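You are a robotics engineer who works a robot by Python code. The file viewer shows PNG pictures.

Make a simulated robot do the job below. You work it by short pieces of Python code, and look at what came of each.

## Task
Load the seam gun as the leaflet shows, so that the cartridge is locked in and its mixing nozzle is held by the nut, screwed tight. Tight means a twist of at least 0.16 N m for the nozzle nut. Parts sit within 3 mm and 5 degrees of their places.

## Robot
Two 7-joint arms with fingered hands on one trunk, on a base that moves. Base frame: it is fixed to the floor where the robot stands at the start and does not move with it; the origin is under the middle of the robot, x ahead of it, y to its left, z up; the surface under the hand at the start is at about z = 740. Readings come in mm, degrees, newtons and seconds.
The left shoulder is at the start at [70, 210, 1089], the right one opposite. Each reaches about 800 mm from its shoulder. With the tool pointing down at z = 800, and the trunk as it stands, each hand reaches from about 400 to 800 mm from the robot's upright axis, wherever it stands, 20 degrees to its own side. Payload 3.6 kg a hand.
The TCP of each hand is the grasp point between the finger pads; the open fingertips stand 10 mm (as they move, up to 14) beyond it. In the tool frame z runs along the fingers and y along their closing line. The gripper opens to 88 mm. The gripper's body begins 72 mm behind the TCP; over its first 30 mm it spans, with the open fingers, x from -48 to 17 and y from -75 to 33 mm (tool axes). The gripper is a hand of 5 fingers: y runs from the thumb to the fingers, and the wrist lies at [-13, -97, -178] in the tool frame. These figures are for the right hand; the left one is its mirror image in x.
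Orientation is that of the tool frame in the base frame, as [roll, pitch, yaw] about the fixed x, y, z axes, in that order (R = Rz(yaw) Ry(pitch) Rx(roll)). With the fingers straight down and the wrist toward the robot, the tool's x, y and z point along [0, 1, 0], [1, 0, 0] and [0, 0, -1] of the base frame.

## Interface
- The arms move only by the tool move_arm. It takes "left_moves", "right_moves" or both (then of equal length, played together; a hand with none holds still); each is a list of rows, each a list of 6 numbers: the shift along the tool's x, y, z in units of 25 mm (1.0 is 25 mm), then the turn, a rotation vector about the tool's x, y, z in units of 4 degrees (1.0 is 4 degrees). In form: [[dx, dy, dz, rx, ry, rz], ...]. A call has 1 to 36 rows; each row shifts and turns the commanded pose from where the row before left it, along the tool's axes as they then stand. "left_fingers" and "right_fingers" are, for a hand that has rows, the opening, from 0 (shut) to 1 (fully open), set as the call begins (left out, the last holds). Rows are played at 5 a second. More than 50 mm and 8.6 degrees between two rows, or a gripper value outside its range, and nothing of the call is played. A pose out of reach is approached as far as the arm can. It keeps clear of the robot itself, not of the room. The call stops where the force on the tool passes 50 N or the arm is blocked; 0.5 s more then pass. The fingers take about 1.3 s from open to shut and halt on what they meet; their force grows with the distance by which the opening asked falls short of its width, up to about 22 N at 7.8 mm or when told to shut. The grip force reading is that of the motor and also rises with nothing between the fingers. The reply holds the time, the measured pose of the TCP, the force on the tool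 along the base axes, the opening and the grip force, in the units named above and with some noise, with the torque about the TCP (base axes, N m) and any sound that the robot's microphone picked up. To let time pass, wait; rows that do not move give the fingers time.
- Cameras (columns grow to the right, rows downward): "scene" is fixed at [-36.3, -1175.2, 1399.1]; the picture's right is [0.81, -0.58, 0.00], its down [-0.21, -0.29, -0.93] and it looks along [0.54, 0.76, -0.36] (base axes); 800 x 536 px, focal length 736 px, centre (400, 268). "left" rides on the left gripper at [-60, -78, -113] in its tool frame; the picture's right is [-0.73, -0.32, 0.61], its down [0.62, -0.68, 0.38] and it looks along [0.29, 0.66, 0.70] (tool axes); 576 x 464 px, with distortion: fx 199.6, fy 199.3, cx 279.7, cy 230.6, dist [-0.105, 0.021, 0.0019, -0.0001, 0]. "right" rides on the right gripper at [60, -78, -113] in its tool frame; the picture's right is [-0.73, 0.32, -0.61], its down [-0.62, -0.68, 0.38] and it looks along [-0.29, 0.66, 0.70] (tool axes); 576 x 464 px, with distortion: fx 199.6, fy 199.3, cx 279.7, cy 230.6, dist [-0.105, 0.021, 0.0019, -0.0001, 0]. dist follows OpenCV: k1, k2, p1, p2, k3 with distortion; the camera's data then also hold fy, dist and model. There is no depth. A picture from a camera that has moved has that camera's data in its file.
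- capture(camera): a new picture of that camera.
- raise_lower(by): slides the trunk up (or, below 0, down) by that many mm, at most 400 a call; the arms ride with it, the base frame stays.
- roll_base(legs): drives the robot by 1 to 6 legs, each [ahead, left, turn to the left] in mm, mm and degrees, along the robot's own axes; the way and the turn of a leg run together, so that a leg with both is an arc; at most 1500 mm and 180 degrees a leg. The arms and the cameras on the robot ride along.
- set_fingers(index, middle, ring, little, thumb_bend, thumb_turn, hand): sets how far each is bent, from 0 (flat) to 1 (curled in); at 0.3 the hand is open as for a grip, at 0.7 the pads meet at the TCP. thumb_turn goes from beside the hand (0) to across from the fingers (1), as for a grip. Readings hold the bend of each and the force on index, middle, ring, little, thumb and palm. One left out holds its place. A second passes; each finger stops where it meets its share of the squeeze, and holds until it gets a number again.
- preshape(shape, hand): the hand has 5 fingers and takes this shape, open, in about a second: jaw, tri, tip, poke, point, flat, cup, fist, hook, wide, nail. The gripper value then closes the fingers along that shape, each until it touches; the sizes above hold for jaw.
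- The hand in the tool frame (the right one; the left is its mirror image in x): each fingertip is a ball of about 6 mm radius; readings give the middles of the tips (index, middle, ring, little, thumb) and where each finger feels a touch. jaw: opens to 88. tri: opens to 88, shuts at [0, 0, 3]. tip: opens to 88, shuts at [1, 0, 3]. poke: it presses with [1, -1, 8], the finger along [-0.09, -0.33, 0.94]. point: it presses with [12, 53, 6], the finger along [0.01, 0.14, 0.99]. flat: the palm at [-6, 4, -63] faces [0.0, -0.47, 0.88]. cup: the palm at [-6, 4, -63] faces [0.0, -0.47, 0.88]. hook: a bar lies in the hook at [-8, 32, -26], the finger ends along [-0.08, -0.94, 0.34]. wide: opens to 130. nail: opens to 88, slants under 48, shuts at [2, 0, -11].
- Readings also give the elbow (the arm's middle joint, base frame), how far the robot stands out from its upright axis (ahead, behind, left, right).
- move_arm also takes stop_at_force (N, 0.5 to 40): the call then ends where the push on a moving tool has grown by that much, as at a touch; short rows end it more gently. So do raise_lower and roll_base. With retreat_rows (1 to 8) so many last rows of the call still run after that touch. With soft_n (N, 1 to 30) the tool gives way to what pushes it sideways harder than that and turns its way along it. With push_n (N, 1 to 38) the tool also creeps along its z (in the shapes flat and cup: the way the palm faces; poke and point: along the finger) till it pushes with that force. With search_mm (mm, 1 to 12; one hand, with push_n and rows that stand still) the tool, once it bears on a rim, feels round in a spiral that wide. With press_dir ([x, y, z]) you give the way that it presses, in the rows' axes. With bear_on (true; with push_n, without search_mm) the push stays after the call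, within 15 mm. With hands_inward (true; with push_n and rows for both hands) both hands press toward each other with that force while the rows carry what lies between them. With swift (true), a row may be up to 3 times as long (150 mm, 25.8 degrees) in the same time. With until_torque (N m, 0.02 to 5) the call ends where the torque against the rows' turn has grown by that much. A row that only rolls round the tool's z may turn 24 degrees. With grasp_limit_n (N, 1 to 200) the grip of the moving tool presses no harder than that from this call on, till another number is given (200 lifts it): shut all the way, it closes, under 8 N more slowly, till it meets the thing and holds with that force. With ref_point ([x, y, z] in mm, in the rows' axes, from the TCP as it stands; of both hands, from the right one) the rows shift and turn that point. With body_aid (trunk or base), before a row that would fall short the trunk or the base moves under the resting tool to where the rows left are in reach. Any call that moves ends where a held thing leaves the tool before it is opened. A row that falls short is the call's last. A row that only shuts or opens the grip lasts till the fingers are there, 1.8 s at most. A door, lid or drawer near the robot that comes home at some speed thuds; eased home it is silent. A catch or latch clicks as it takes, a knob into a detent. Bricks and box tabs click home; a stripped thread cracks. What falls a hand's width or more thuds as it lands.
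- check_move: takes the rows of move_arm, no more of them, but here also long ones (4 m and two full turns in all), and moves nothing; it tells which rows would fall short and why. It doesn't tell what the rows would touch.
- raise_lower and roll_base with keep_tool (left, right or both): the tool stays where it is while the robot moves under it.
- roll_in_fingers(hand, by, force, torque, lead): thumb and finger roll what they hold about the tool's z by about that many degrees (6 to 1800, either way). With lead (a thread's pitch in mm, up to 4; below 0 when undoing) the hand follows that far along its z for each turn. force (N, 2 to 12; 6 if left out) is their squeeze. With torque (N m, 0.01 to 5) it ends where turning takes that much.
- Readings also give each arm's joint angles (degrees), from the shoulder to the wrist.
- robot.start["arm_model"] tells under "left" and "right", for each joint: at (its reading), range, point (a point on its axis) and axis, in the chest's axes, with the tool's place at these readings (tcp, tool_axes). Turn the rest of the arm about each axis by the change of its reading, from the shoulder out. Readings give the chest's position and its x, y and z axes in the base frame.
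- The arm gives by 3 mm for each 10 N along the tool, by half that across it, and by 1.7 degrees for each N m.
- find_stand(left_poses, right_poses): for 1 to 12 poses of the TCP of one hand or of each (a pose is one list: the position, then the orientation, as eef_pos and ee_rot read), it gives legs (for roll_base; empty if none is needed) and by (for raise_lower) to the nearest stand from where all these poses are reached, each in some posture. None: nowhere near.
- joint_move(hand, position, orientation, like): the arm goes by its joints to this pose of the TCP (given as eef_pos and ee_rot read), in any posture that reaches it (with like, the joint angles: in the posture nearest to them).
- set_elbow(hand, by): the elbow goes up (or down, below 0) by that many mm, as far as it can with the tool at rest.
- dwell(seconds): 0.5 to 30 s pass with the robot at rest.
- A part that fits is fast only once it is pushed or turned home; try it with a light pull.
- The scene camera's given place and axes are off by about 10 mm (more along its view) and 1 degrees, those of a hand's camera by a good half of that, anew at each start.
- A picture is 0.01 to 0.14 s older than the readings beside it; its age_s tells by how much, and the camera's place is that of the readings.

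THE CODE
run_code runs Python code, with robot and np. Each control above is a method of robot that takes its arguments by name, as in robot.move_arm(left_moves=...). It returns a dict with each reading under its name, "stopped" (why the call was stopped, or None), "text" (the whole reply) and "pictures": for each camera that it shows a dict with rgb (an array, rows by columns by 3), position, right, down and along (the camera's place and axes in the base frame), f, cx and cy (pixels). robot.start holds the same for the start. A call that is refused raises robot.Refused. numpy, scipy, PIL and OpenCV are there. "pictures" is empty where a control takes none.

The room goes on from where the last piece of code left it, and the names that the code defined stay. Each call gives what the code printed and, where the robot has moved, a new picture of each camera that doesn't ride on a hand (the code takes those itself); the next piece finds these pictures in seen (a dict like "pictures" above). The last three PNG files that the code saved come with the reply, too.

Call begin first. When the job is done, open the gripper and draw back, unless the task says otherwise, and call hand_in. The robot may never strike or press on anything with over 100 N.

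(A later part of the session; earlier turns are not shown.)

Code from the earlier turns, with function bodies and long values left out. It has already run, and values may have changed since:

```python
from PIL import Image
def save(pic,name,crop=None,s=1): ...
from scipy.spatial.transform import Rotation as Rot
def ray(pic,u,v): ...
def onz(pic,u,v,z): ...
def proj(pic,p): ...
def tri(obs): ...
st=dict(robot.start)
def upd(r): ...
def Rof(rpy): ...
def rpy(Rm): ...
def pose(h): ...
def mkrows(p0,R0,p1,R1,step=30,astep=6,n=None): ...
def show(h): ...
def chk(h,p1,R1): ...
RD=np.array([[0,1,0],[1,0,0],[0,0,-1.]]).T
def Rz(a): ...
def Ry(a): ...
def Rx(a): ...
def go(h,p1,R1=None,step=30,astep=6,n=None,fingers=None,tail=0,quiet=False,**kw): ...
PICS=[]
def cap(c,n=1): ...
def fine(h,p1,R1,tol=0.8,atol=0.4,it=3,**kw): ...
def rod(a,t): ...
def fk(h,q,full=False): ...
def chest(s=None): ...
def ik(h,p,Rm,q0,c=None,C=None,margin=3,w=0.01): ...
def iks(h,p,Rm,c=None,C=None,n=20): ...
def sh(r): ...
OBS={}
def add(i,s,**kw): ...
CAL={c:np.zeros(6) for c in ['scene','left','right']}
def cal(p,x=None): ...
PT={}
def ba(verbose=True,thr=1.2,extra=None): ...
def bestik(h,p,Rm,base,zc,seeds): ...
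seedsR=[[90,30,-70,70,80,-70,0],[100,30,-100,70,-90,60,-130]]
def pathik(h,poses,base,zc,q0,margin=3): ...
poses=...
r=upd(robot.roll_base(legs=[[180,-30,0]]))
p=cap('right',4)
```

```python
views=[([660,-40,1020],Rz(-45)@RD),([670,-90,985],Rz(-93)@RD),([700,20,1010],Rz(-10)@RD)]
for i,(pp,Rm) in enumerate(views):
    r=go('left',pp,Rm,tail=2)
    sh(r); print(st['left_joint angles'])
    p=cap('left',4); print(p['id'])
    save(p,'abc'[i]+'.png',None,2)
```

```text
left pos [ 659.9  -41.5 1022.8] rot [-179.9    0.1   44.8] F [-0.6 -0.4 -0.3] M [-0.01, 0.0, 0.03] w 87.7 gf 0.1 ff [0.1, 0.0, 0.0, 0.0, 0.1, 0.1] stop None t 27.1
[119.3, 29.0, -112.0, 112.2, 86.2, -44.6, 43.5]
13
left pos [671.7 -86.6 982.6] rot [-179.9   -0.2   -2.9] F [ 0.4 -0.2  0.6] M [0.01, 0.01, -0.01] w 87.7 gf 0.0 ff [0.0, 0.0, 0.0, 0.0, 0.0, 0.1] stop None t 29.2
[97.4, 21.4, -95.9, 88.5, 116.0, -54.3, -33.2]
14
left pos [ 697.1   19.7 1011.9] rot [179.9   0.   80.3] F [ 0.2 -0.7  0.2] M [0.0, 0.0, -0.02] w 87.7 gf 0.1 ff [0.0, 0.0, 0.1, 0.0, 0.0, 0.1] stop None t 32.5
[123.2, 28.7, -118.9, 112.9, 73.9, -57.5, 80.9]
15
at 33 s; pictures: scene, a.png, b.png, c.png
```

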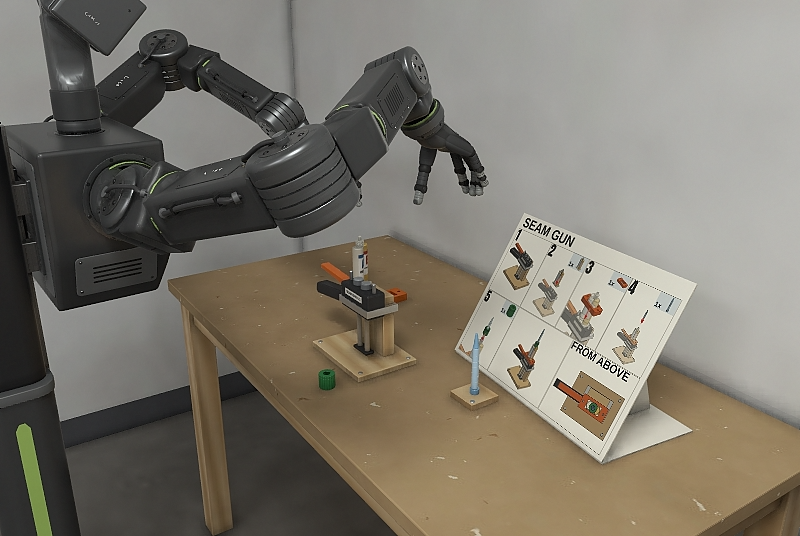

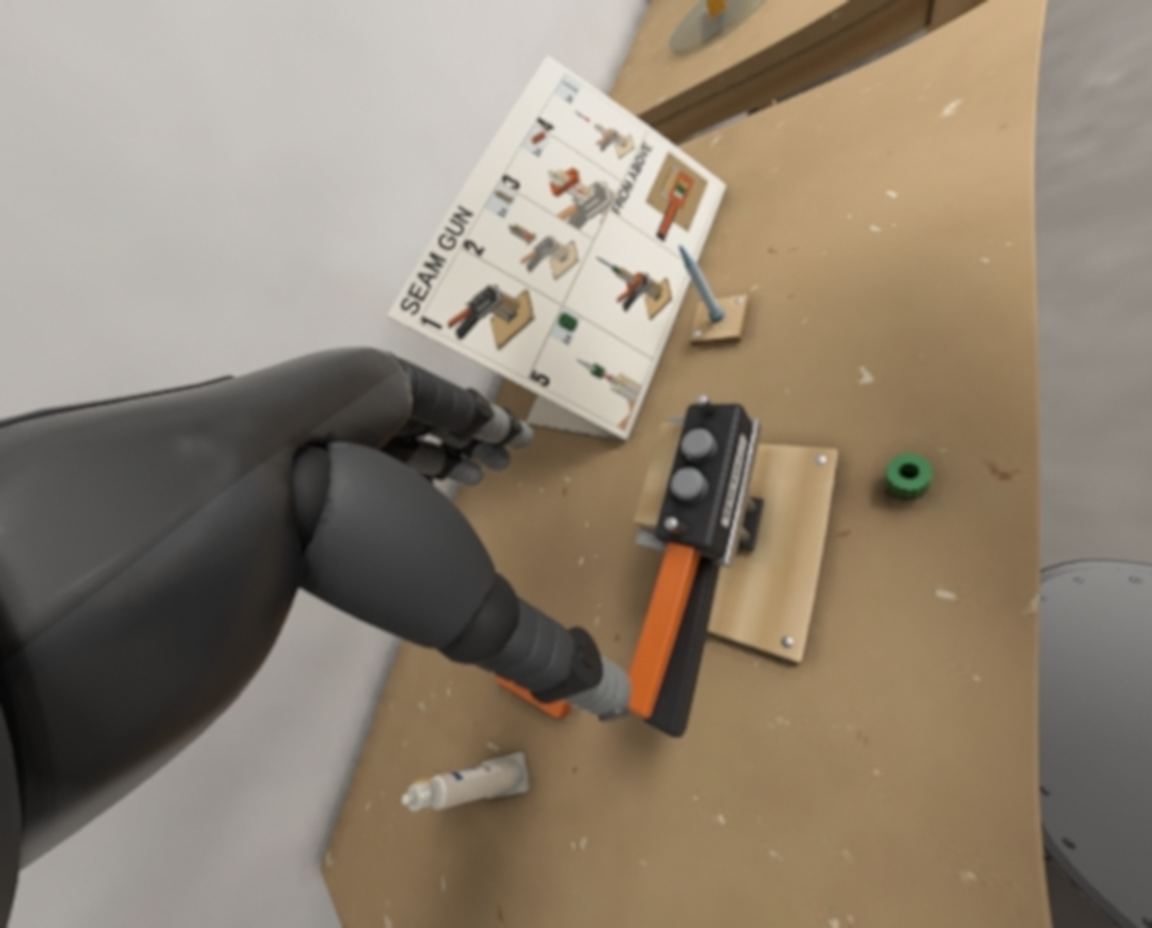

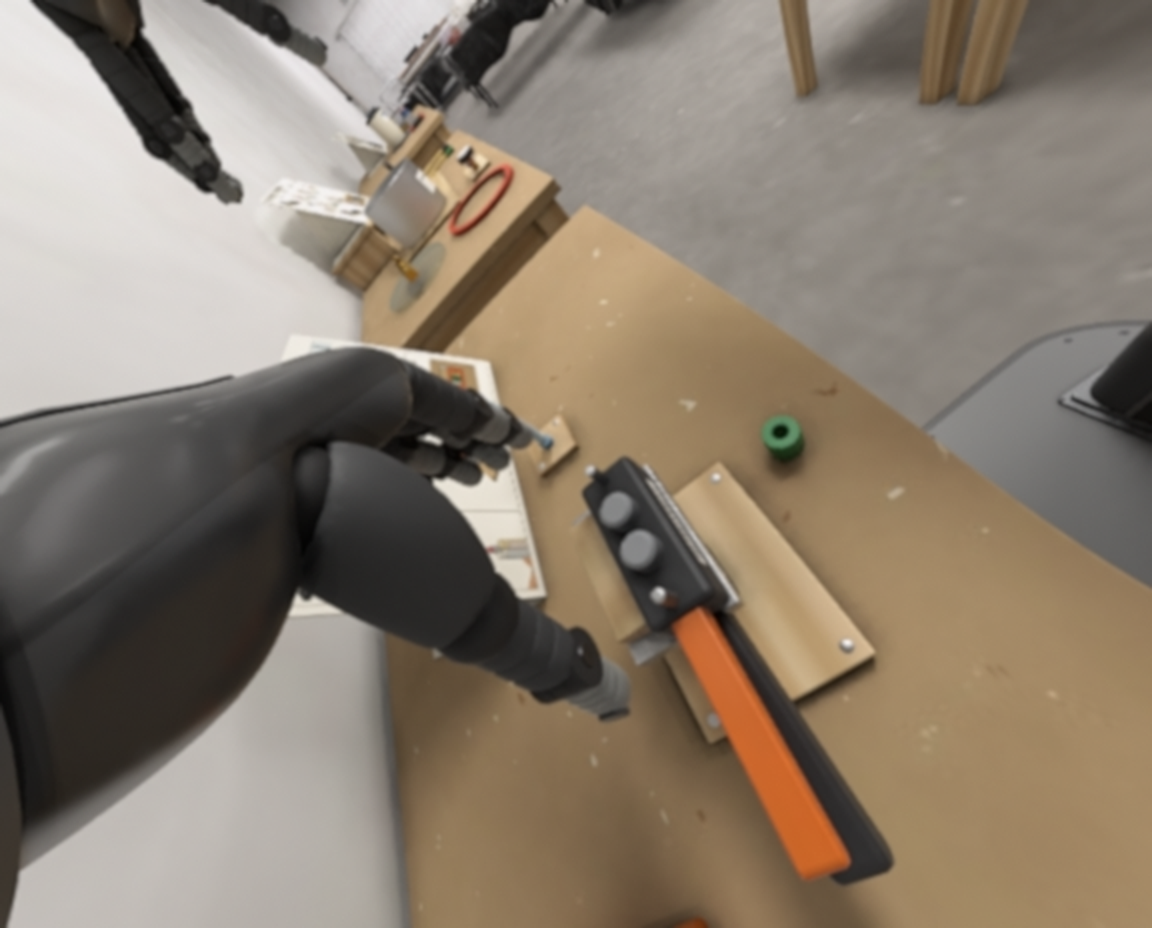

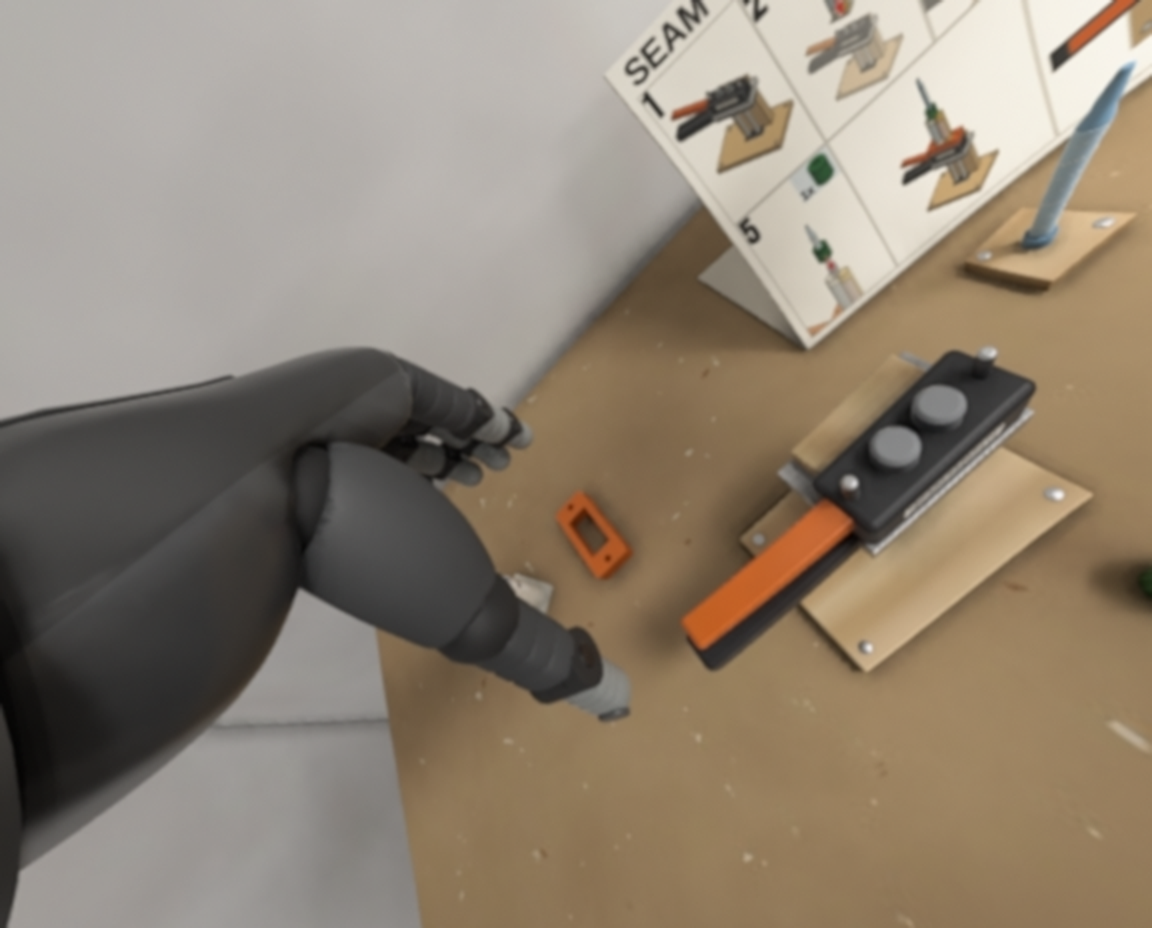

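```python
add(11,2,A=(914,548),B=(1065,462),D=(843,473),pinL=(932,426),pinR=(1033,361),pl1=(962,408),pl2=(995,387),TL=(795,116),BL=(899,340),h1=(721,479),h2=(691,441),tip=(608,476),n2=(1064,286))
add(12,2,B=(157,558),C=(251,482),nut=(62,611),pinL=(55,349),pinR=(162,434),pl1=(94,383),pl2=(128,410),TL=(500,254),BL=(328,434),h1=(119,265),h2=(189,242),n1=(391,591),n2=(386,541))
add(13,2,A=(788,641),B=(822,460),nut=(909,470),pinL=(671,523),pinR=(703,400),pl1=(687,484),pl2=(697,444),TL=(388,314),BL=(625,439),TR=(549,56),BR=(728,186),tip=(407,800),n1=(739,301),n2=(698,334),ntip=(682,247))
add(14,2,A=(847,645),B=(716,477),D=(714,720),nut=(781,431),pinL=(658,595),pinR=(590,471),pl1=(638,549),pl2=(616,510),BL=(545,598),n1=(558,424))
add(15,2,A=(866,647),B=(1055,494),D=(759,540),pinL=(849,483),pinR=(988,354),pl1=(895,446),pl2=(939,404),TL=(604,75),BL=(808,348),h1=(608,558),h2=(571,507),n1=(1104,223),n2=(985,256))
ba()
views=[([800,210,960],Rz(0)@RD),([830,190,940],Rz(38)@RD),([850,240,940],Rz(-35)@RD)]
for i,(pp,Rm) in enumerate(views):
    r=go('left',pp,Rm,tail=2)
    sh(r); print(st['left_joint angles'])
    p=cap('left',4); print(p['id'])
    save(p,'abc'[i]+'.png',None,2)
```

```text
scene [3.81, 1.13, -12.76, 0.34, 1.12, 0.3]
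left [4.54, 2.9, 14.52, 0.02, 0.68, 0.35]
right [3.34, -1.14, -5.3, 0.42, -0.16, -0.35]
0 rms 0.23 mean [0.0, 0.0] []
1 rms 0.38 mean [0.02, 0.42] []
2 rms 0.52 mean [-0.36, -0.36] [('pinL', [-0.6, -1.4])]
3 rms 1.07 mean [1.34, 0.17] [('A', [1.8, 0.3]), ('B', [1.2, 0.2]), ('nut', [1.4, 0.2]), ('pinL', [1.9, 0.4]), ('pinR', [1.3, -0.1]), ('pl1', [2.4, -0.1]), ('pl2', [2.0, -0.2]), ('h1', [1.3, 0.4]), ('tip', [1.2, 0.6])]
4 rms 0.69 mean [-0.12, 0.04] [('BL', [-0.2, 1.2]), ('h2', [2.4, -0.5]), ('ntip', [-0.3, 1.3])]
6 rms 0.73 mean [-0.85, 0.0] [('A', [-1.8, 0.2]), ('pinR', [-1.4, -0.2])]
7 rms 0.50 mean [0.07, -0.05] []
8 rms 0.26 mean [-0.09, 0.15] []
9 rms 0.41 mean [-0.15, -0.35] []
10 rms 0.55 mean [-0.4, 0.33] [('n2', [-1.2, 0.3])]
11 rms 0.81 mean [0.79, -0.43] [('B', [1.5, -0.6]), ('pl1', [1.4, -0.2]), ('TL', [1.0, -1.4])]
12 rms 0.41 mean [0.36, 0.1] []
13 rms 0.69 mean [0.28, 0.0] [('TR', [-1.2, -0.5]), ('ntip', [-0.3, -1.2])]
14 rms 0.70 mean [-0.49, -0.38] [('A', [-1.2, -0.1]), ('n1', [-1.6, -1.0])]
15 rms 0.44 mean [-0.35, 0.31] []
A [625.4 -27.3 749.8] 13
B [ 616.3 -183.4  750. ] 13
C [ 722.2 -189.   749.8] 6
nut [ 553.7 -169.9  765.1] 12
pl1 [ 669.  -103.7  898.2] 13
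pl2 [ 667.7 -131.2  897.8] 13
TL [ 974.5 -229.2 1004.3] 11
BL [ 826.7 -204.8  743.2] 12
tip [868.2 193.6 865.8] 8
pinL [671.2 -76.3 903.8] 11
pinR [ 666.5 -158.7  904.4] 10
h1 [821.8  84.5 754.4] 7
h2 [902.6  84.1 754.3] 9
n1 [ 713.4 -381.8  751.3] 9
n2 [ 757.3 -342.   750.7] 8
ntip [ 735.4 -361.7  864.8] 5
D [734.8 -32.7 738.5] 4
TR [ 908.8 -642.5 1004.7] 4
BR [ 759.6 -618.8  743.9] 3
left pos [802.1 209.2 957.9] rot [180.   -0.1  89.7] F [-0.1 -0.2  0. ] M [0.01, 0.03, 0.03] w 87.7 gf 0.0 ff [0.0, 0.0, 0.1, 0.0, 0.0, 0.1] stop None t 35.2
[112.7, 45.2, -123.3, 92.3, 74.4, -47.7, 55.9]
16
left pos [830.3 188.2 939.7] rot [-179.8    0.   128.1] F [-0.3 -0.3 -0.1] M [0.03, 0.0, -0.03] w 87.7 gf 0.2 ff [0.1, 0.0, 0.0, 0.1, 0.0, 0.0] stop None t 37.1
[108.1, 29.0, -123.1, 79.9, 71.6, -68.5, 94.9]
17
left pos [850.2 241.  938.1] rot [-179.9    0.    54.9] F [ 0.4 -0.5  0.4] M [0.03, 0.02, -0.02] w 87.7 gf 0.1 ff [0.0, 0.0, 0.0, 0.0, 0.0, 0.0] stop None t 40.2
[96.1, 43.0, -105.6, 62.4, 113.4, -47.0, -23.6]
18
at 40 s; pictures: scene, a.png, b.png, c.png
```

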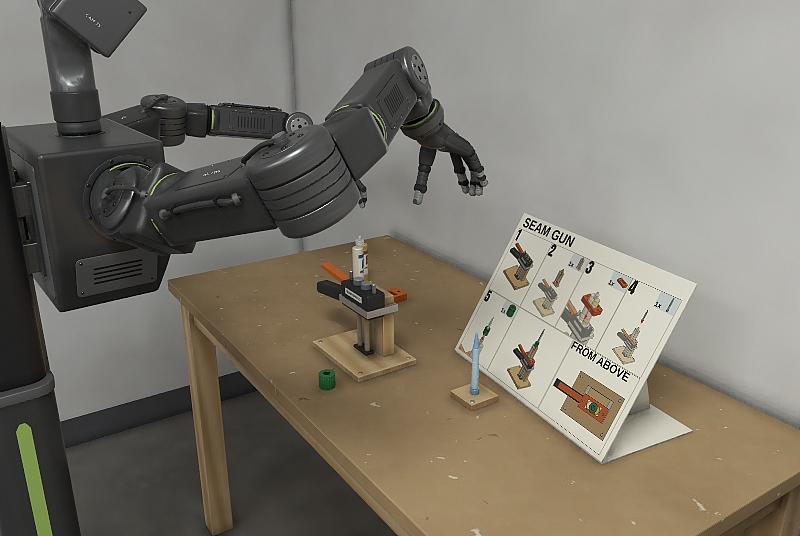

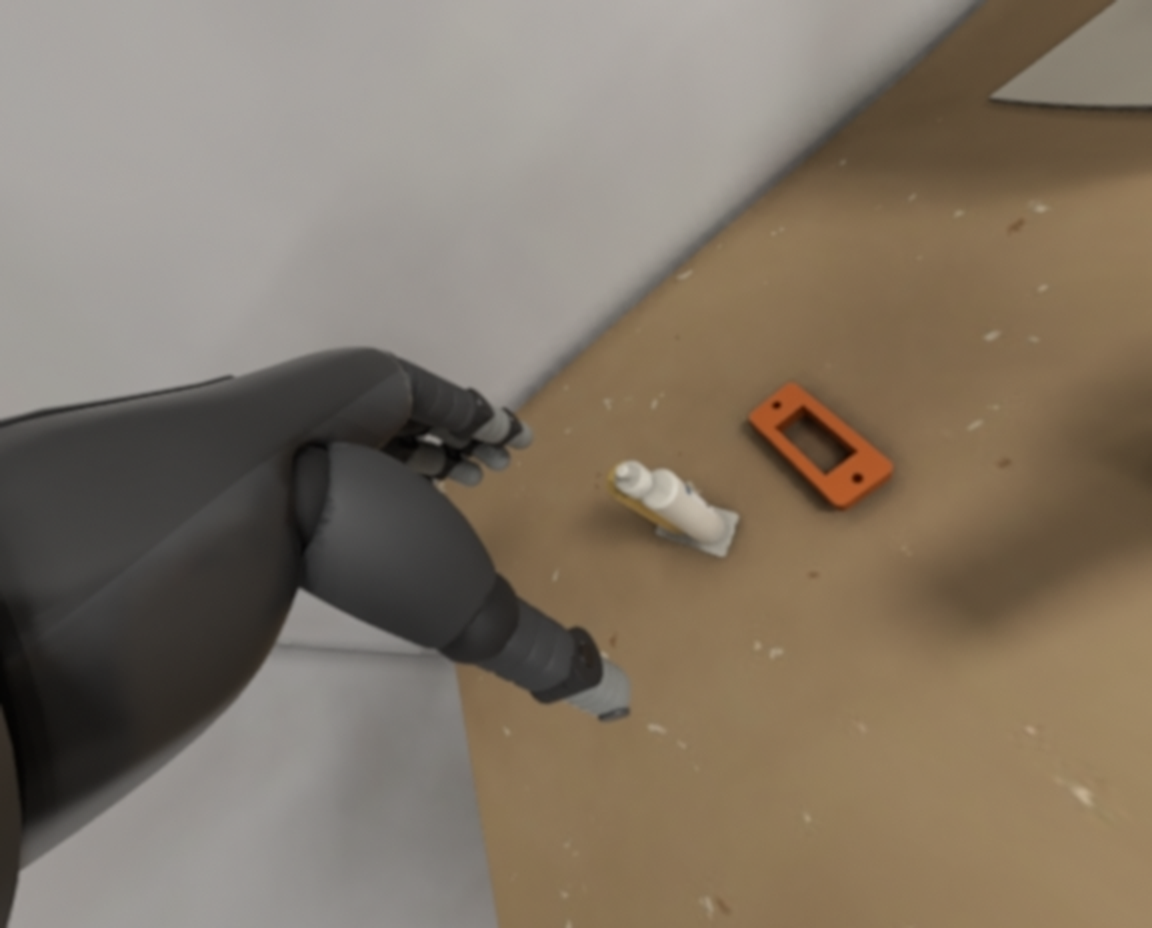

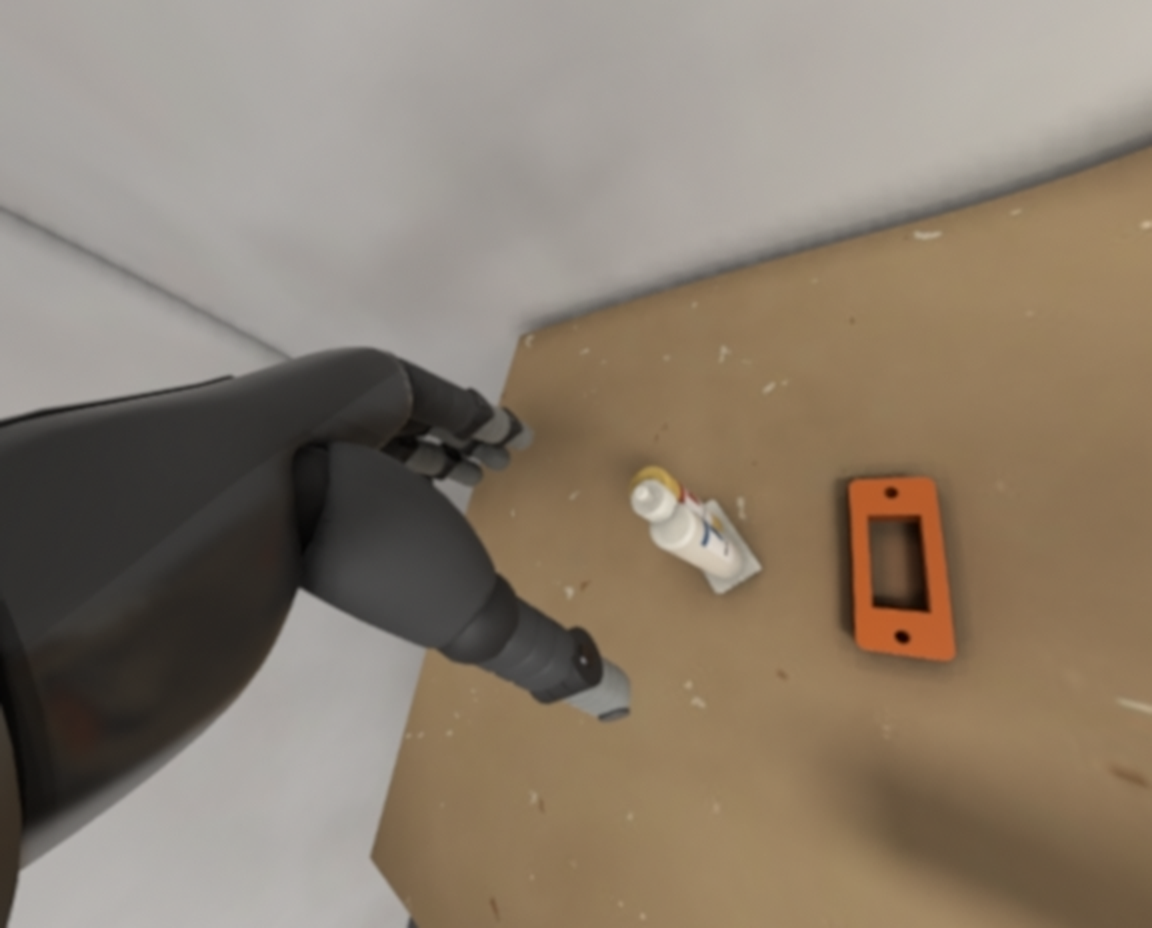

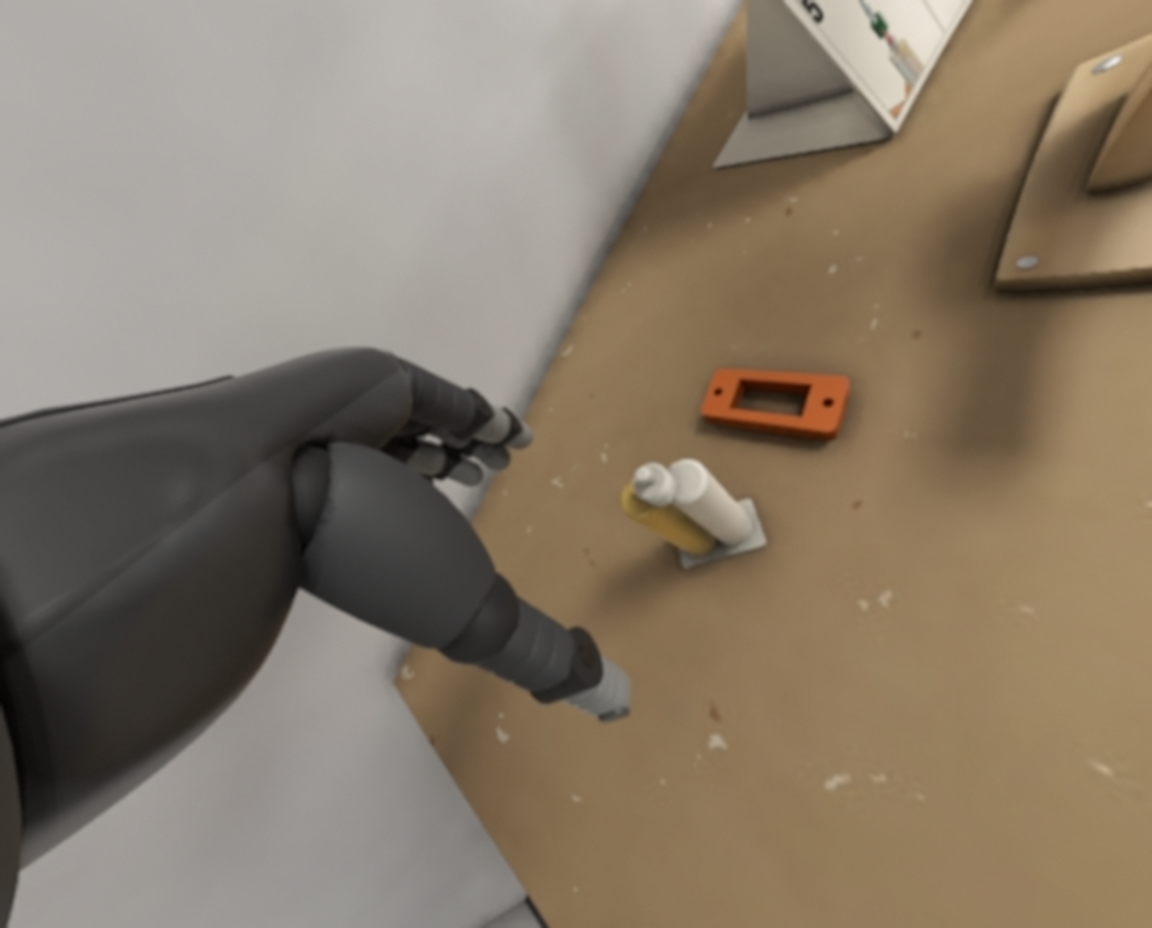

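```python
add(16,2,h1=(857,478),h2=(777,405),tip=(621,471))
add(17,2,h1=(902,637),h2=(892,493),tip=(641,495))
add(18,2,h1=(828,402),h2=(718,392),tip=(641,477),BL=(894,133),D=(1027,262),C=(1107,64))
from scipy import ndimage as ndi
def specks(p):
    g=p['rgb'].astype(float)
    b=g[...,2]+0.5*g[...,1]
    bg=ndi.median_filter(b,15)
    rr=np.stack([ndi.median_filter(g[...,k],15) for k in range(3)],-1)
    table=(rr[...,0]>rr[...,2]*1.25)&(rr[...,0]<rr[...,2]*2.2)&(rr[...,0]<rr[...,1]*1.4)&(rr[...,0]>70)
    table=ndi.binary_erosion(table,iterations=6)
    d=ndi.gaussian_filter((b-bg)/bg,0.6)
    lab,n=ndi.label(d>0.035)
    out=[]
    for i,sl in enumerate(ndi.find_objects(lab)):
        m=lab[sl]==i+1
        if m.sum()<4 or m.sum()>150 or not table[sl][m].all() or d[sl][m].max()<0.07: continue
        w=d[sl]*m;yy,xx=np.mgrid[sl]
        out.append(((xx*w).sum()/w.sum()+0.5,(yy*w).sum()/w.sum()+0.5))
    return out
DP={}
def cal(p,x=None,dp=None):
    x=CAL[p['cam']] if x is None else x
    dp=DP.get(p.get('id'),np.zeros(6)) if dp is None else dp
    x=x+dp
    M=np.array([p['right'],p['down'],p['along']]).T
    U,_,Vt=np.linalg.svd(M);M=U@Vt
    q=dict(p);q['position']=np.array(p['position'])+M@x[:3]
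    M=M@Rot.from_rotvec(np.radians(x[3:6])).as_matrix()
    q['right'],q['down'],q['along']=M.T
    return q
from scipy.sparse import lil_matrix
def ba(verbose=True,thr=1.2,sp=0.7,sa=0.15):
    from collections import Counter
    cnt=Counter(k for i,k in OBS);names=[k for k in cnt if cnt[k]>1]
    X0=[PT[k] if k in PT else tri([(cal(PICS[i]),*OBS[(i,kk)]) for (i,kk) in OBS if kk==k])[0] for k in names]
    cams=['scene','left','right'];ids=sorted(set(i for i,k in OBS if k in names))
    idx={k:j for j,k in enumerate(names)}
    per={i:([idx[k] for (ii,k) in OBS if ii==i and k in idx],np.array([OBS[(ii,k)] for (ii,k) in OBS if ii==i and k in idx]),[k for (ii,k) in OBS if ii==i and k in idx]) for i in ids}
    o=19+6*len(ids); sk=[idx[k] for k in names if k.startswith('s_')]
    wd=np.concatenate([[sp]*3+[sa]*3 if PICS[i]['cam']!='scene' else [1e-3]*6 for i in ids])
    def f(x,det=False):
        X=x[o:].reshape(-1,3);out=[];D={}
        for n,i in enumerate(ids):
            p=PICS[i];j=cams.index(p['cam']);e=proj(cal(p,x[6*j:6*j+6],x[19+6*n:25+6*n]),X[per[i][0]])-per[i][1]
            out.append(e.ravel()/0.35);D[i]=e
        if det: return D
        out+= [x[:18]/np.array([10,10,20,1,1,1]+[5,5,10,.7,.7,.7]*2),x[19:o]/wd,(X[sk,2]-x[18])/0.2]
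        return np.concatenate(out)
    x0=np.r_[np.concatenate([CAL[c] for c in cams]),PT.get('zt',740),np.concatenate([DP.get(i,np.zeros(6)) for i in ids]),np.ravel(X0)]
    m=len(f(x0));Sp=lil_matrix((m,len(x0)));r_=0
    for n,i in enumerate(ids):
        j=cams.index(PICS[i]['cam'])
        for k in per[i][0]:
            Sp[r_:r_+2,6*j:6*j+6]=1;Sp[r_:r_+2,19+6*n:25+6*n]=1;Sp[r_:r_+2,o+3*k:o+3*k+3]=1;r_+=2
    for k in list(range(18))+list(range(19,o)): Sp[r_,k]=1;r_+=1
    for k in sk: Sp[r_,18]=1;Sp[r_,o+3*k+2]=1;r_+=1
    from scipy.optimize._numdiff import approx_derivative,group_columns
    Sp=Sp.tocsr();grp=group_columns(Sp);x=x0
    for it in range(15):
        e=f(x);J=approx_derivative(f,x,method='2-point',abs_step=1e-4,sparsity=(Sp,grp)).toarray()
        w=1/(1+(e/2.5)**2);H=J.T@(J*w[:,None])
        dx=np.linalg.solve(H+1e-6*np.eye(len(x)),-J.T@(w*e));x=x+dx
        if np.abs(dx).max()<0.01: break
    sd=np.sqrt(np.diag(np.linalg.inv(H)))
    for j,c in enumerate(cams): CAL[c]=x[6*j:6*j+6]
    for n,i in enumerate(ids): DP[i]=x[19+6*n:25+6*n]
    for k in names: PT[k]=x[o:].reshape(-1,3)[idx[k]]
    PT['zt']=x[18]
    D=f(x,True)
    if verbose:
        for j,c in enumerate(cams): print(c,np.round(CAL[c],2).tolist(),'sd',np.round(sd[6*j:6*j+6],2).tolist())
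        print('table',x[18],sd[18])
        for i in ids: print(i,len(D[i]),'rms %.2f'%np.sqrt((D[i]**2).mean()),'dp',np.round(DP[i],2).tolist(),[(k,e.round(1).tolist()) for k,e in zip(per[i][2],D[i]) if np.abs(e).max()>thr])
        for k in names:
            if not k.startswith('s_'): print(k,PT[k],cnt[k])
ba(False)
SP={p['id']:specks(p) for p in PICS}
def matchspecks(tol=3.5):
    for k in [k for k in OBS if k[1].startswith('s_')]: del OBS[k]
    for k in [k for k in PT if k.startswith('s_')]: del PT[k]
    al=[]
    for i in SP:
        c=cal(PICS[i])
        for u,v in SP[i]:
            X=onz(c,u,v,PT['zt'])
            if 490<X[0]<1100 and -750<X[1]<600 and (np.linalg.norm(X-c['position'])<650 or i==0): al.append((i,u,v,X))
    XY=np.array([a[3][:2] for a in al]);used=np.zeros(len(al),bool);n=0
    Dm=np.linalg.norm(XY[:,None]-XY[None],axis=2)
    for j in np.argsort(-(Dm<tol).sum(1)):
        m=np.where((Dm[j]<tol)&~used)[0]
        ii=[al[k][0] for k in m]
        if used[j] or len(m)<3 or len(set(ii))<len(ii): continue
        used[m]=True
        for k in m: OBS[(al[k][0],'s_%d'%n)]=al[k][1:3]
        PT['s_%d'%n]=np.r_[XY[m].mean(0),PT['zt']];n+=1
    print('specks',n)
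PT['zt']=738
matchspecks(4);ba(False);matchspecks(3);ba()
```

```text
Traceback (most recent call last):
  File "code15", line 78, in <module>
    ba(False)
    ~~^^^^^^^
  File "code15", line 66, in ba
    sd=np.sqrt(np.diag(np.linalg.inv(H)))
                       ~~~~~~~~~~~~~^^^
numpy.linalg.LinAlgError: Singular matrix
at 40 s; pictures: none, as the robot has not moved
```

```python
SP={p['id']:specks(p) for p in PICS}
def matchspecks(tol=3.5):
    for k in [k for k in OBS if k[1].startswith('s_')]: del OBS[k]
    for k in [k for k in PT if k.startswith('s_')]: del PT[k]
    al=[]
    for i in SP:
        c=cal(PICS[i])
        for u,v in SP[i]:
            X=onz(c,u,v,PT['zt'])
            if 490<X[0]<1100 and -750<X[1]<600 and (np.linalg.norm(X-c['position'])<650 or i==0): al.append((i,u,v,X))
    XY=np.array([a[3][:2] for a in al]);used=np.zeros(len(al),bool);n=0
    Dm=np.linalg.norm(XY[:,None]-XY[None],axis=2)
    for j in np.argsort(-(Dm<tol).sum(1)):
        m=np.where((Dm[j]<tol)&~used)[0]
        ii=[al[k][0] for k in m]
        if used[j] or len(m)<3 or len(set(ii))<len(ii): continue
        used[m]=True
        for k in m: OBS[(al[k][0],'s_%d'%n)]=al[k][1:3]
        PT['s_%d'%n]=np.r_[XY[m].mean(0),PT['zt']];n+=1
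    print('specks',n)
PT['zt']=738
matchspecks(5);ba(False);matchspecks(3.5);ba()
for h,i in [('left',16),('right',3)]:
    p=PICS[i];s=p['st'];T=np.array(s[h+'_eef_pos'])+np.array(s[h+'_fingertips'])@Rof(s[h+'_ee_rot']).T
    print(h,2*proj(cal(p,None,np.zeros(6)),T),2*proj(p,T))
```

```text
specks 61
specks 60
scene [9.02, -0.01, -11.96, 0.34, 0.9, 0.41] sd [2.07, 1.89, 2.23, 0.04, 0.08, 0.05]
left [4.76, 2.35, 13.47, -0.16, 0.55, 0.26] sd [1.15, 0.77, 1.32, 0.08, 0.07, 0.08]
right [4.56, -1.43, -4.87, 0.53, -0.41, -0.45] sd [1.2, 0.89, 1.2, 0.08, 0.07, 0.07]
table 739.3016549108744 1.7842188462804247
0 50 rms 0.20 dp [0.0, -0.0, -0.0, 0.0, 0.0, 0.0] []
1 14 rms 0.19 dp [0.13, 0.41, 0.28, -0.0, -0.04, 0.1] []
2 28 rms 0.27 dp [-0.12, -0.22, 0.04, 0.08, -0.01, 0.03] []
3 37 rms 0.22 dp [1.15, -0.54, 0.53, -0.08, 0.09, -0.09] []
4 39 rms 0.48 dp [-0.22, -0.01, -0.6, -0.03, 0.0, 0.04] [('h2', [2.8, -0.5]), ('s_2', [-1.2, 1.2])]
5 25 rms 0.20 dp [-0.39, 0.14, -0.31, -0.05, -0.01, 0.04] []
6 29 rms 0.26 dp [-0.44, 0.42, -0.72, 0.05, -0.14, 0.03] []
7 20 rms 0.35 dp [0.01, -0.27, 0.25, -0.02, -0.03, -0.14] []
8 24 rms 0.17 dp [-0.09, 0.57, -0.21, -0.02, 0.0, 0.0] []
9 21 rms 0.28 dp [0.07, -0.66, 0.1, 0.03, 0.06, -0.06] []
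10 20 rms 0.28 dp [0.17, 0.02, 0.46, -0.03, 0.04, -0.05] [('A', [0.4, -1.3])]
11 29 rms 0.28 dp [0.11, -0.24, -0.46, 0.12, 0.12, 0.0] []
12 29 rms 0.20 dp [0.28, 0.09, 0.55, 0.06, 0.05, 0.01] []
13 46 rms 0.28 dp [-0.05, 0.18, -1.06, 0.04, 0.06, -0.07] []
14 31 rms 0.37 dp [0.19, -0.23, 0.99, 0.05, -0.15, -0.02] [('s_44', [0.1, -2.0])]
15 48 rms 0.17 dp [-0.0, 0.35, 0.73, 0.01, -0.04, 0.01] []
16 28 rms 0.14 dp [0.2, -0.3, -0.08, -0.05, 0.07, -0.0] []
17 21 rms 0.17 dp [-0.07, -0.05, -0.46, -0.23, 0.01, 0.08] []
18 27 rms 0.18 dp [-0.5, 0.33, -0.04, 0.03, -0.09, 0.07] []
A [624.7 -27.3 751.8] 13
B [ 616.6 -183.1  751.2] 13
C [ 722.7 -188.3  750.7] 7
nut [ 553.9 -169.9  766.4] 12
pl1 [ 669.  -103.3  899.3] 13
pl2 [ 667.7 -130.8  898.9] 13
TL [ 975.  -227.9 1004.6] 11
BL [ 826.8 -203.9  744. ] 13
tip [869.  195.8 864.9] 11
pinL [671.  -76.2 904.9] 11
pinR [ 666.5 -158.6  905.4] 10
h1 [820.4  85.1 755.8] 10
h2 [902.   85.  755.2] 12
n1 [ 714.3 -380.9  751.3] 9
n2 [ 757.7 -341.4  751.1] 8
ntip [ 736.4 -360.5  865.1] 5
D [731.  -31.8 751.6] 5
TR [ 909.9 -641.8 1004.6] 4
BR [ 760.3 -617.9  744.6] 3
left [[518.4 433.2]
 [498.7 456. ]
 [468.4 474.3]
 [422.1 481. ]
 [603.6 687.6]] [[535.8 441.4]
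 [517.1 462.2]
 [488.7 479. ]
 [446.5 485.2]
 [617.2 671.3]]
right [[579.4 452.4]
 [601.8 468.9]
 [624.9 486.4]
 [666.2 494.3]
 [499.3 669.2]] [[587.1 445. ]
 [609.8 461.9]
 [633.4 479.6]
 [676.1 487.2]
 [511.1 669.3]]
at 40 s; pictures: none, as the robot has not moved
```

```python
from PIL import ImageDraw
def zoom(p,ctr,half=40,s=8,lines=(),pts=(),grid=True,gam=1.0):
    if len(ctr)==3: ctr=proj(cal(p),ctr)[0]
    hx,hy=(half,half) if np.isscalar(half) else half
    x0,y0=int(ctr[0]-hx),int(ctr[1]-hy)
    a=p['rgb']
    if gam!=1: a=(255*(a/255.)**gam).astype(np.uint8)
    im=Image.fromarray(a).crop((x0,y0,x0+2*hx,y0+2*hy)).resize((2*hx*s,2*hy*s),Image.BICUBIC)
    d=ImageDraw.Draw(im)
    if grid:
        for x in range((x0//10+1)*10,x0+2*hx,10): d.line([((x-x0)*s,0),((x-x0)*s,6)],fill='cyan');d.text(((x-x0)*s-8,7),str(x),fill='cyan')
        for y in range((y0//10+1)*10,y0+2*hy,10): d.line([(0,(y-y0)*s),(6,(y-y0)*s)],fill='cyan');d.text((8,(y-y0)*s-5),str(y),fill='cyan')
    c=cal(p)
    for ln in lines:
        col='lime'
        if isinstance(ln,tuple): ln,col=ln
        uv=(proj(c,ln)-[x0,y0])*s
        d.line([tuple(q) for q in uv],fill=col)
    for q in pts:
        u,v=(proj(c,q)[0]-[x0,y0])*s; d.line([(u-4,v),(u+4,v)],fill='red');d.line([(u,v-4),(u,v+4)],fill='red')
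    return im
def sheet(ims,name,cols=None):
    cols=cols or len(ims);w=max(i.width for i in ims);h=max(i.height for i in ims)
    o=Image.new('RGB',(w*cols,h*((len(ims)+cols-1)//cols)))
    for k,i in enumerate(ims): o.paste(i,(w*(k%cols),h*(k//cols)))
    o.save(name)
def circ(c,r,M=np.eye(3),n=32):
    t=np.linspace(0,2*np.pi,n+1);return np.array(c)+np.c_[r*np.cos(t),r*np.sin(t),0*t]@M.T
def rect(c,a,b,M=np.eye(3)):
    q=np.array([[a,b,0],[-a,b,0],[-a,-b,0],[a,-b,0],[a,b,0]])
    q=np.concatenate([np.linspace(q[i],q[i+1],6) for i in range(4)])
    return np.array(c)+q@M.T
def cartlines(c,M,H=100,rb=12.5,pitch=27.5,fa=31,fb=17,rn=10.5,Hn=116,Ht=126):
    c=np.array(c);f=lambda x,y,z:c+M@np.array([x,y,z])
    return [rect(f(0,0,3),fa,fb,M),circ(f(pitch/2,0,H),rb,M),circ(f(-pitch/2,0,H),rb,M),circ(f(pitch/2,0,3),rb,M),circ(f(-pitch/2,0,3),rb,M),circ(f(0,0,Hn),rn,M),circ(f(0,0,Ht),4,M)]
sheet([zoom(PICS[i],[869,196,810],45,7) for i in [16,17,18,8]],'a.png',2)
sheet([zoom(PICS[i],[869,196,810],45,7,cartlines([869,196,740],Rz(38))) for i in [16,17,18,8]],'b.png',2)
```

```text
at 40 s; pictures: a.png, b.png
```

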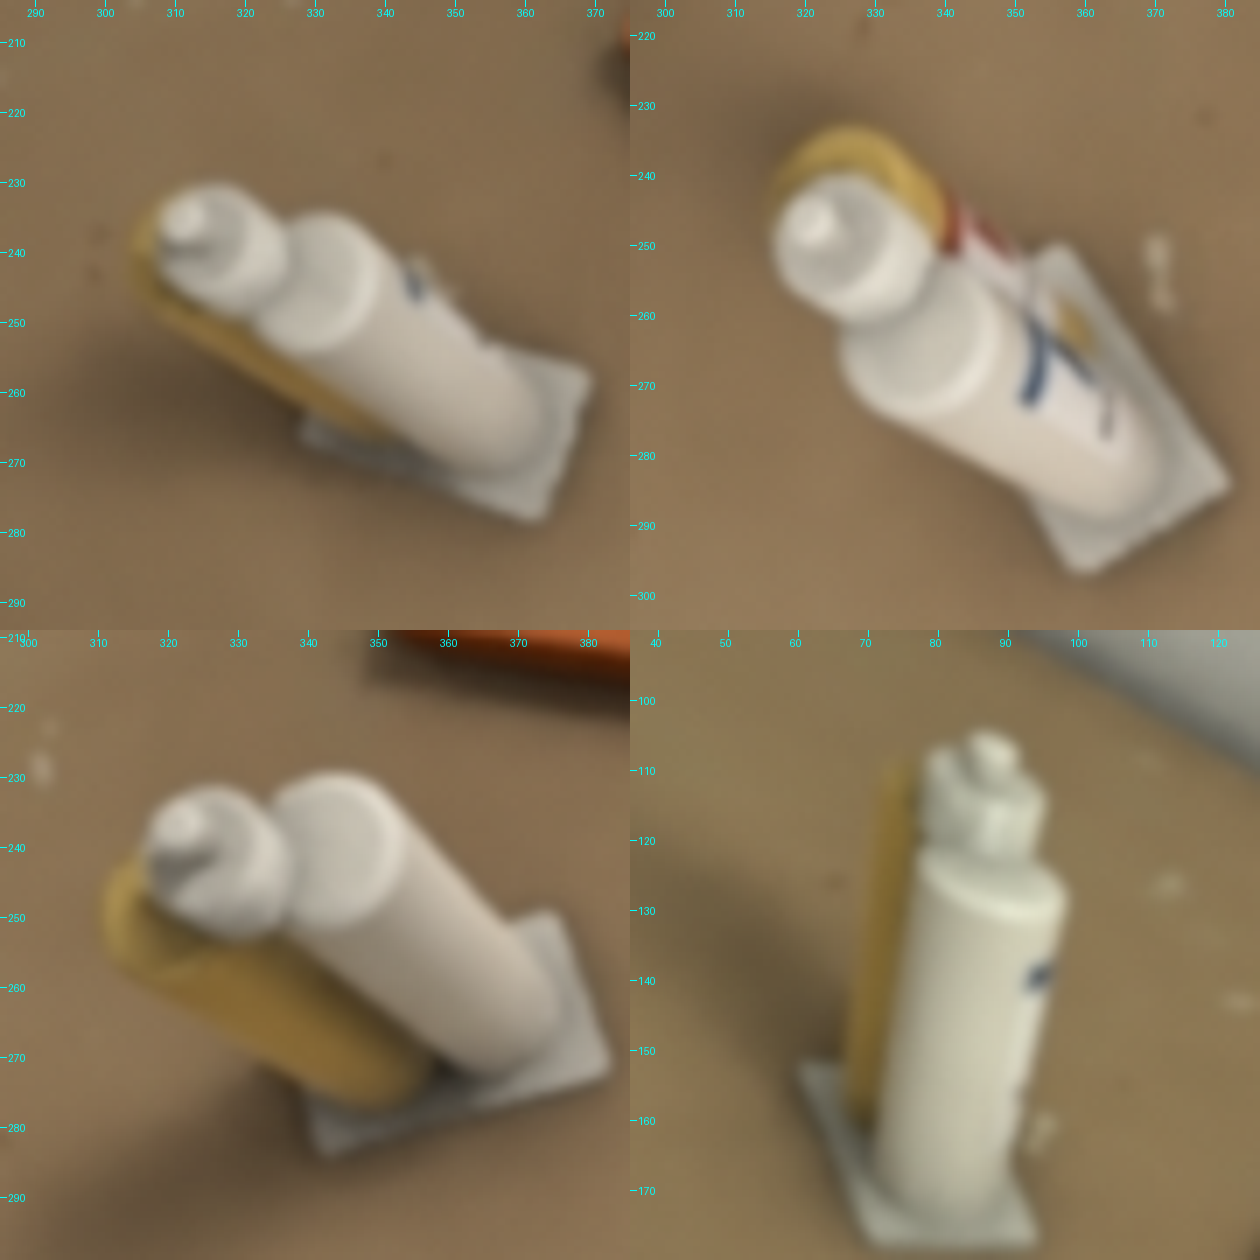

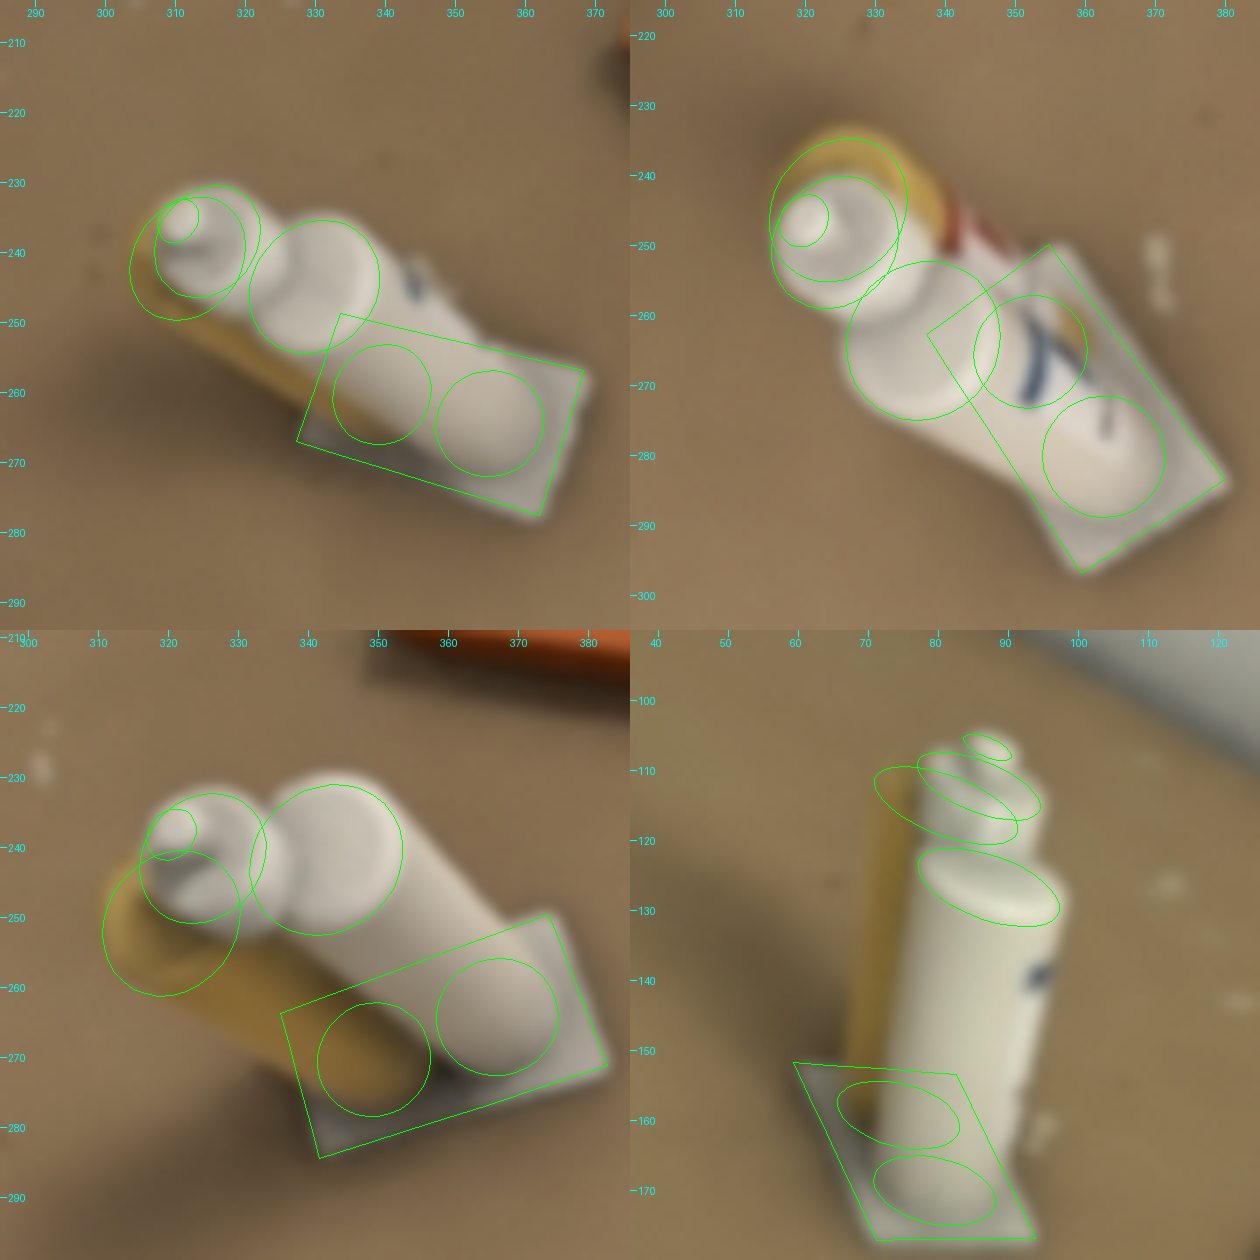

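```python
GC=(PT['pl1']+PT['pl2']+PT['pinL']+PT['pinR'])/4; GC[2]=0
d=PT['pinR']-PT['pinL']; print(GC,np.degrees(np.arctan2(d[1],d[0])))
GY=-93.1
def gunlines(zt=888,zp=899,zn=905,a=52,b=20,rp=10,rn=3):
    M=Rz(GY);f=lambda x,y,z:GC+M@np.array([x,y,z])
    return [rect(f(0,0,zt),a,b,M)]+[circ(f(s*13.75,0,z),rp) for s in (1,-1) for z in (zp,zt)]+[circ(f(s*41,0,z),rn) for s in (1,-1) for z in (zn,zt)]
sheet([zoom(PICS[i],[668,-117,890],hh,ss,gunlines(),gam=0.6) for i,hh,ss in [(0,40,8),(7,53,6),(15,64,5),(14,53,6)]],'a.png',2)
PC=(PT['h1']+PT['h2'])/2
def platelines(c,M,T=15,a=52,b=21,wa=27.5,wb=14,hp=41):
    c=np.array(c);f=lambda x,y,z:c+M@np.array([x,y,z])
    return [rect(f(0,0,0),a,b,M),rect(f(0,0,-T),a,b,M),rect(f(0,0,0),wa,wb,M),rect(f(0,0,-T),wa,wb,M),circ(f(hp,0,0),3,M),circ(f(-hp,0,0),3,M)]
sheet([zoom(PICS[i],PC,hh,ss,platelines(PC,Rz(0)),gam=0.7) for i,hh,ss in [(16,45,7),(17,53,6),(18,45,7),(2,32,10)]],'b.png',2)
```

```text
[ 668.6 -117.2    0. ] -93.11655646697376
at 40 s; pictures: a.png, b.png
```

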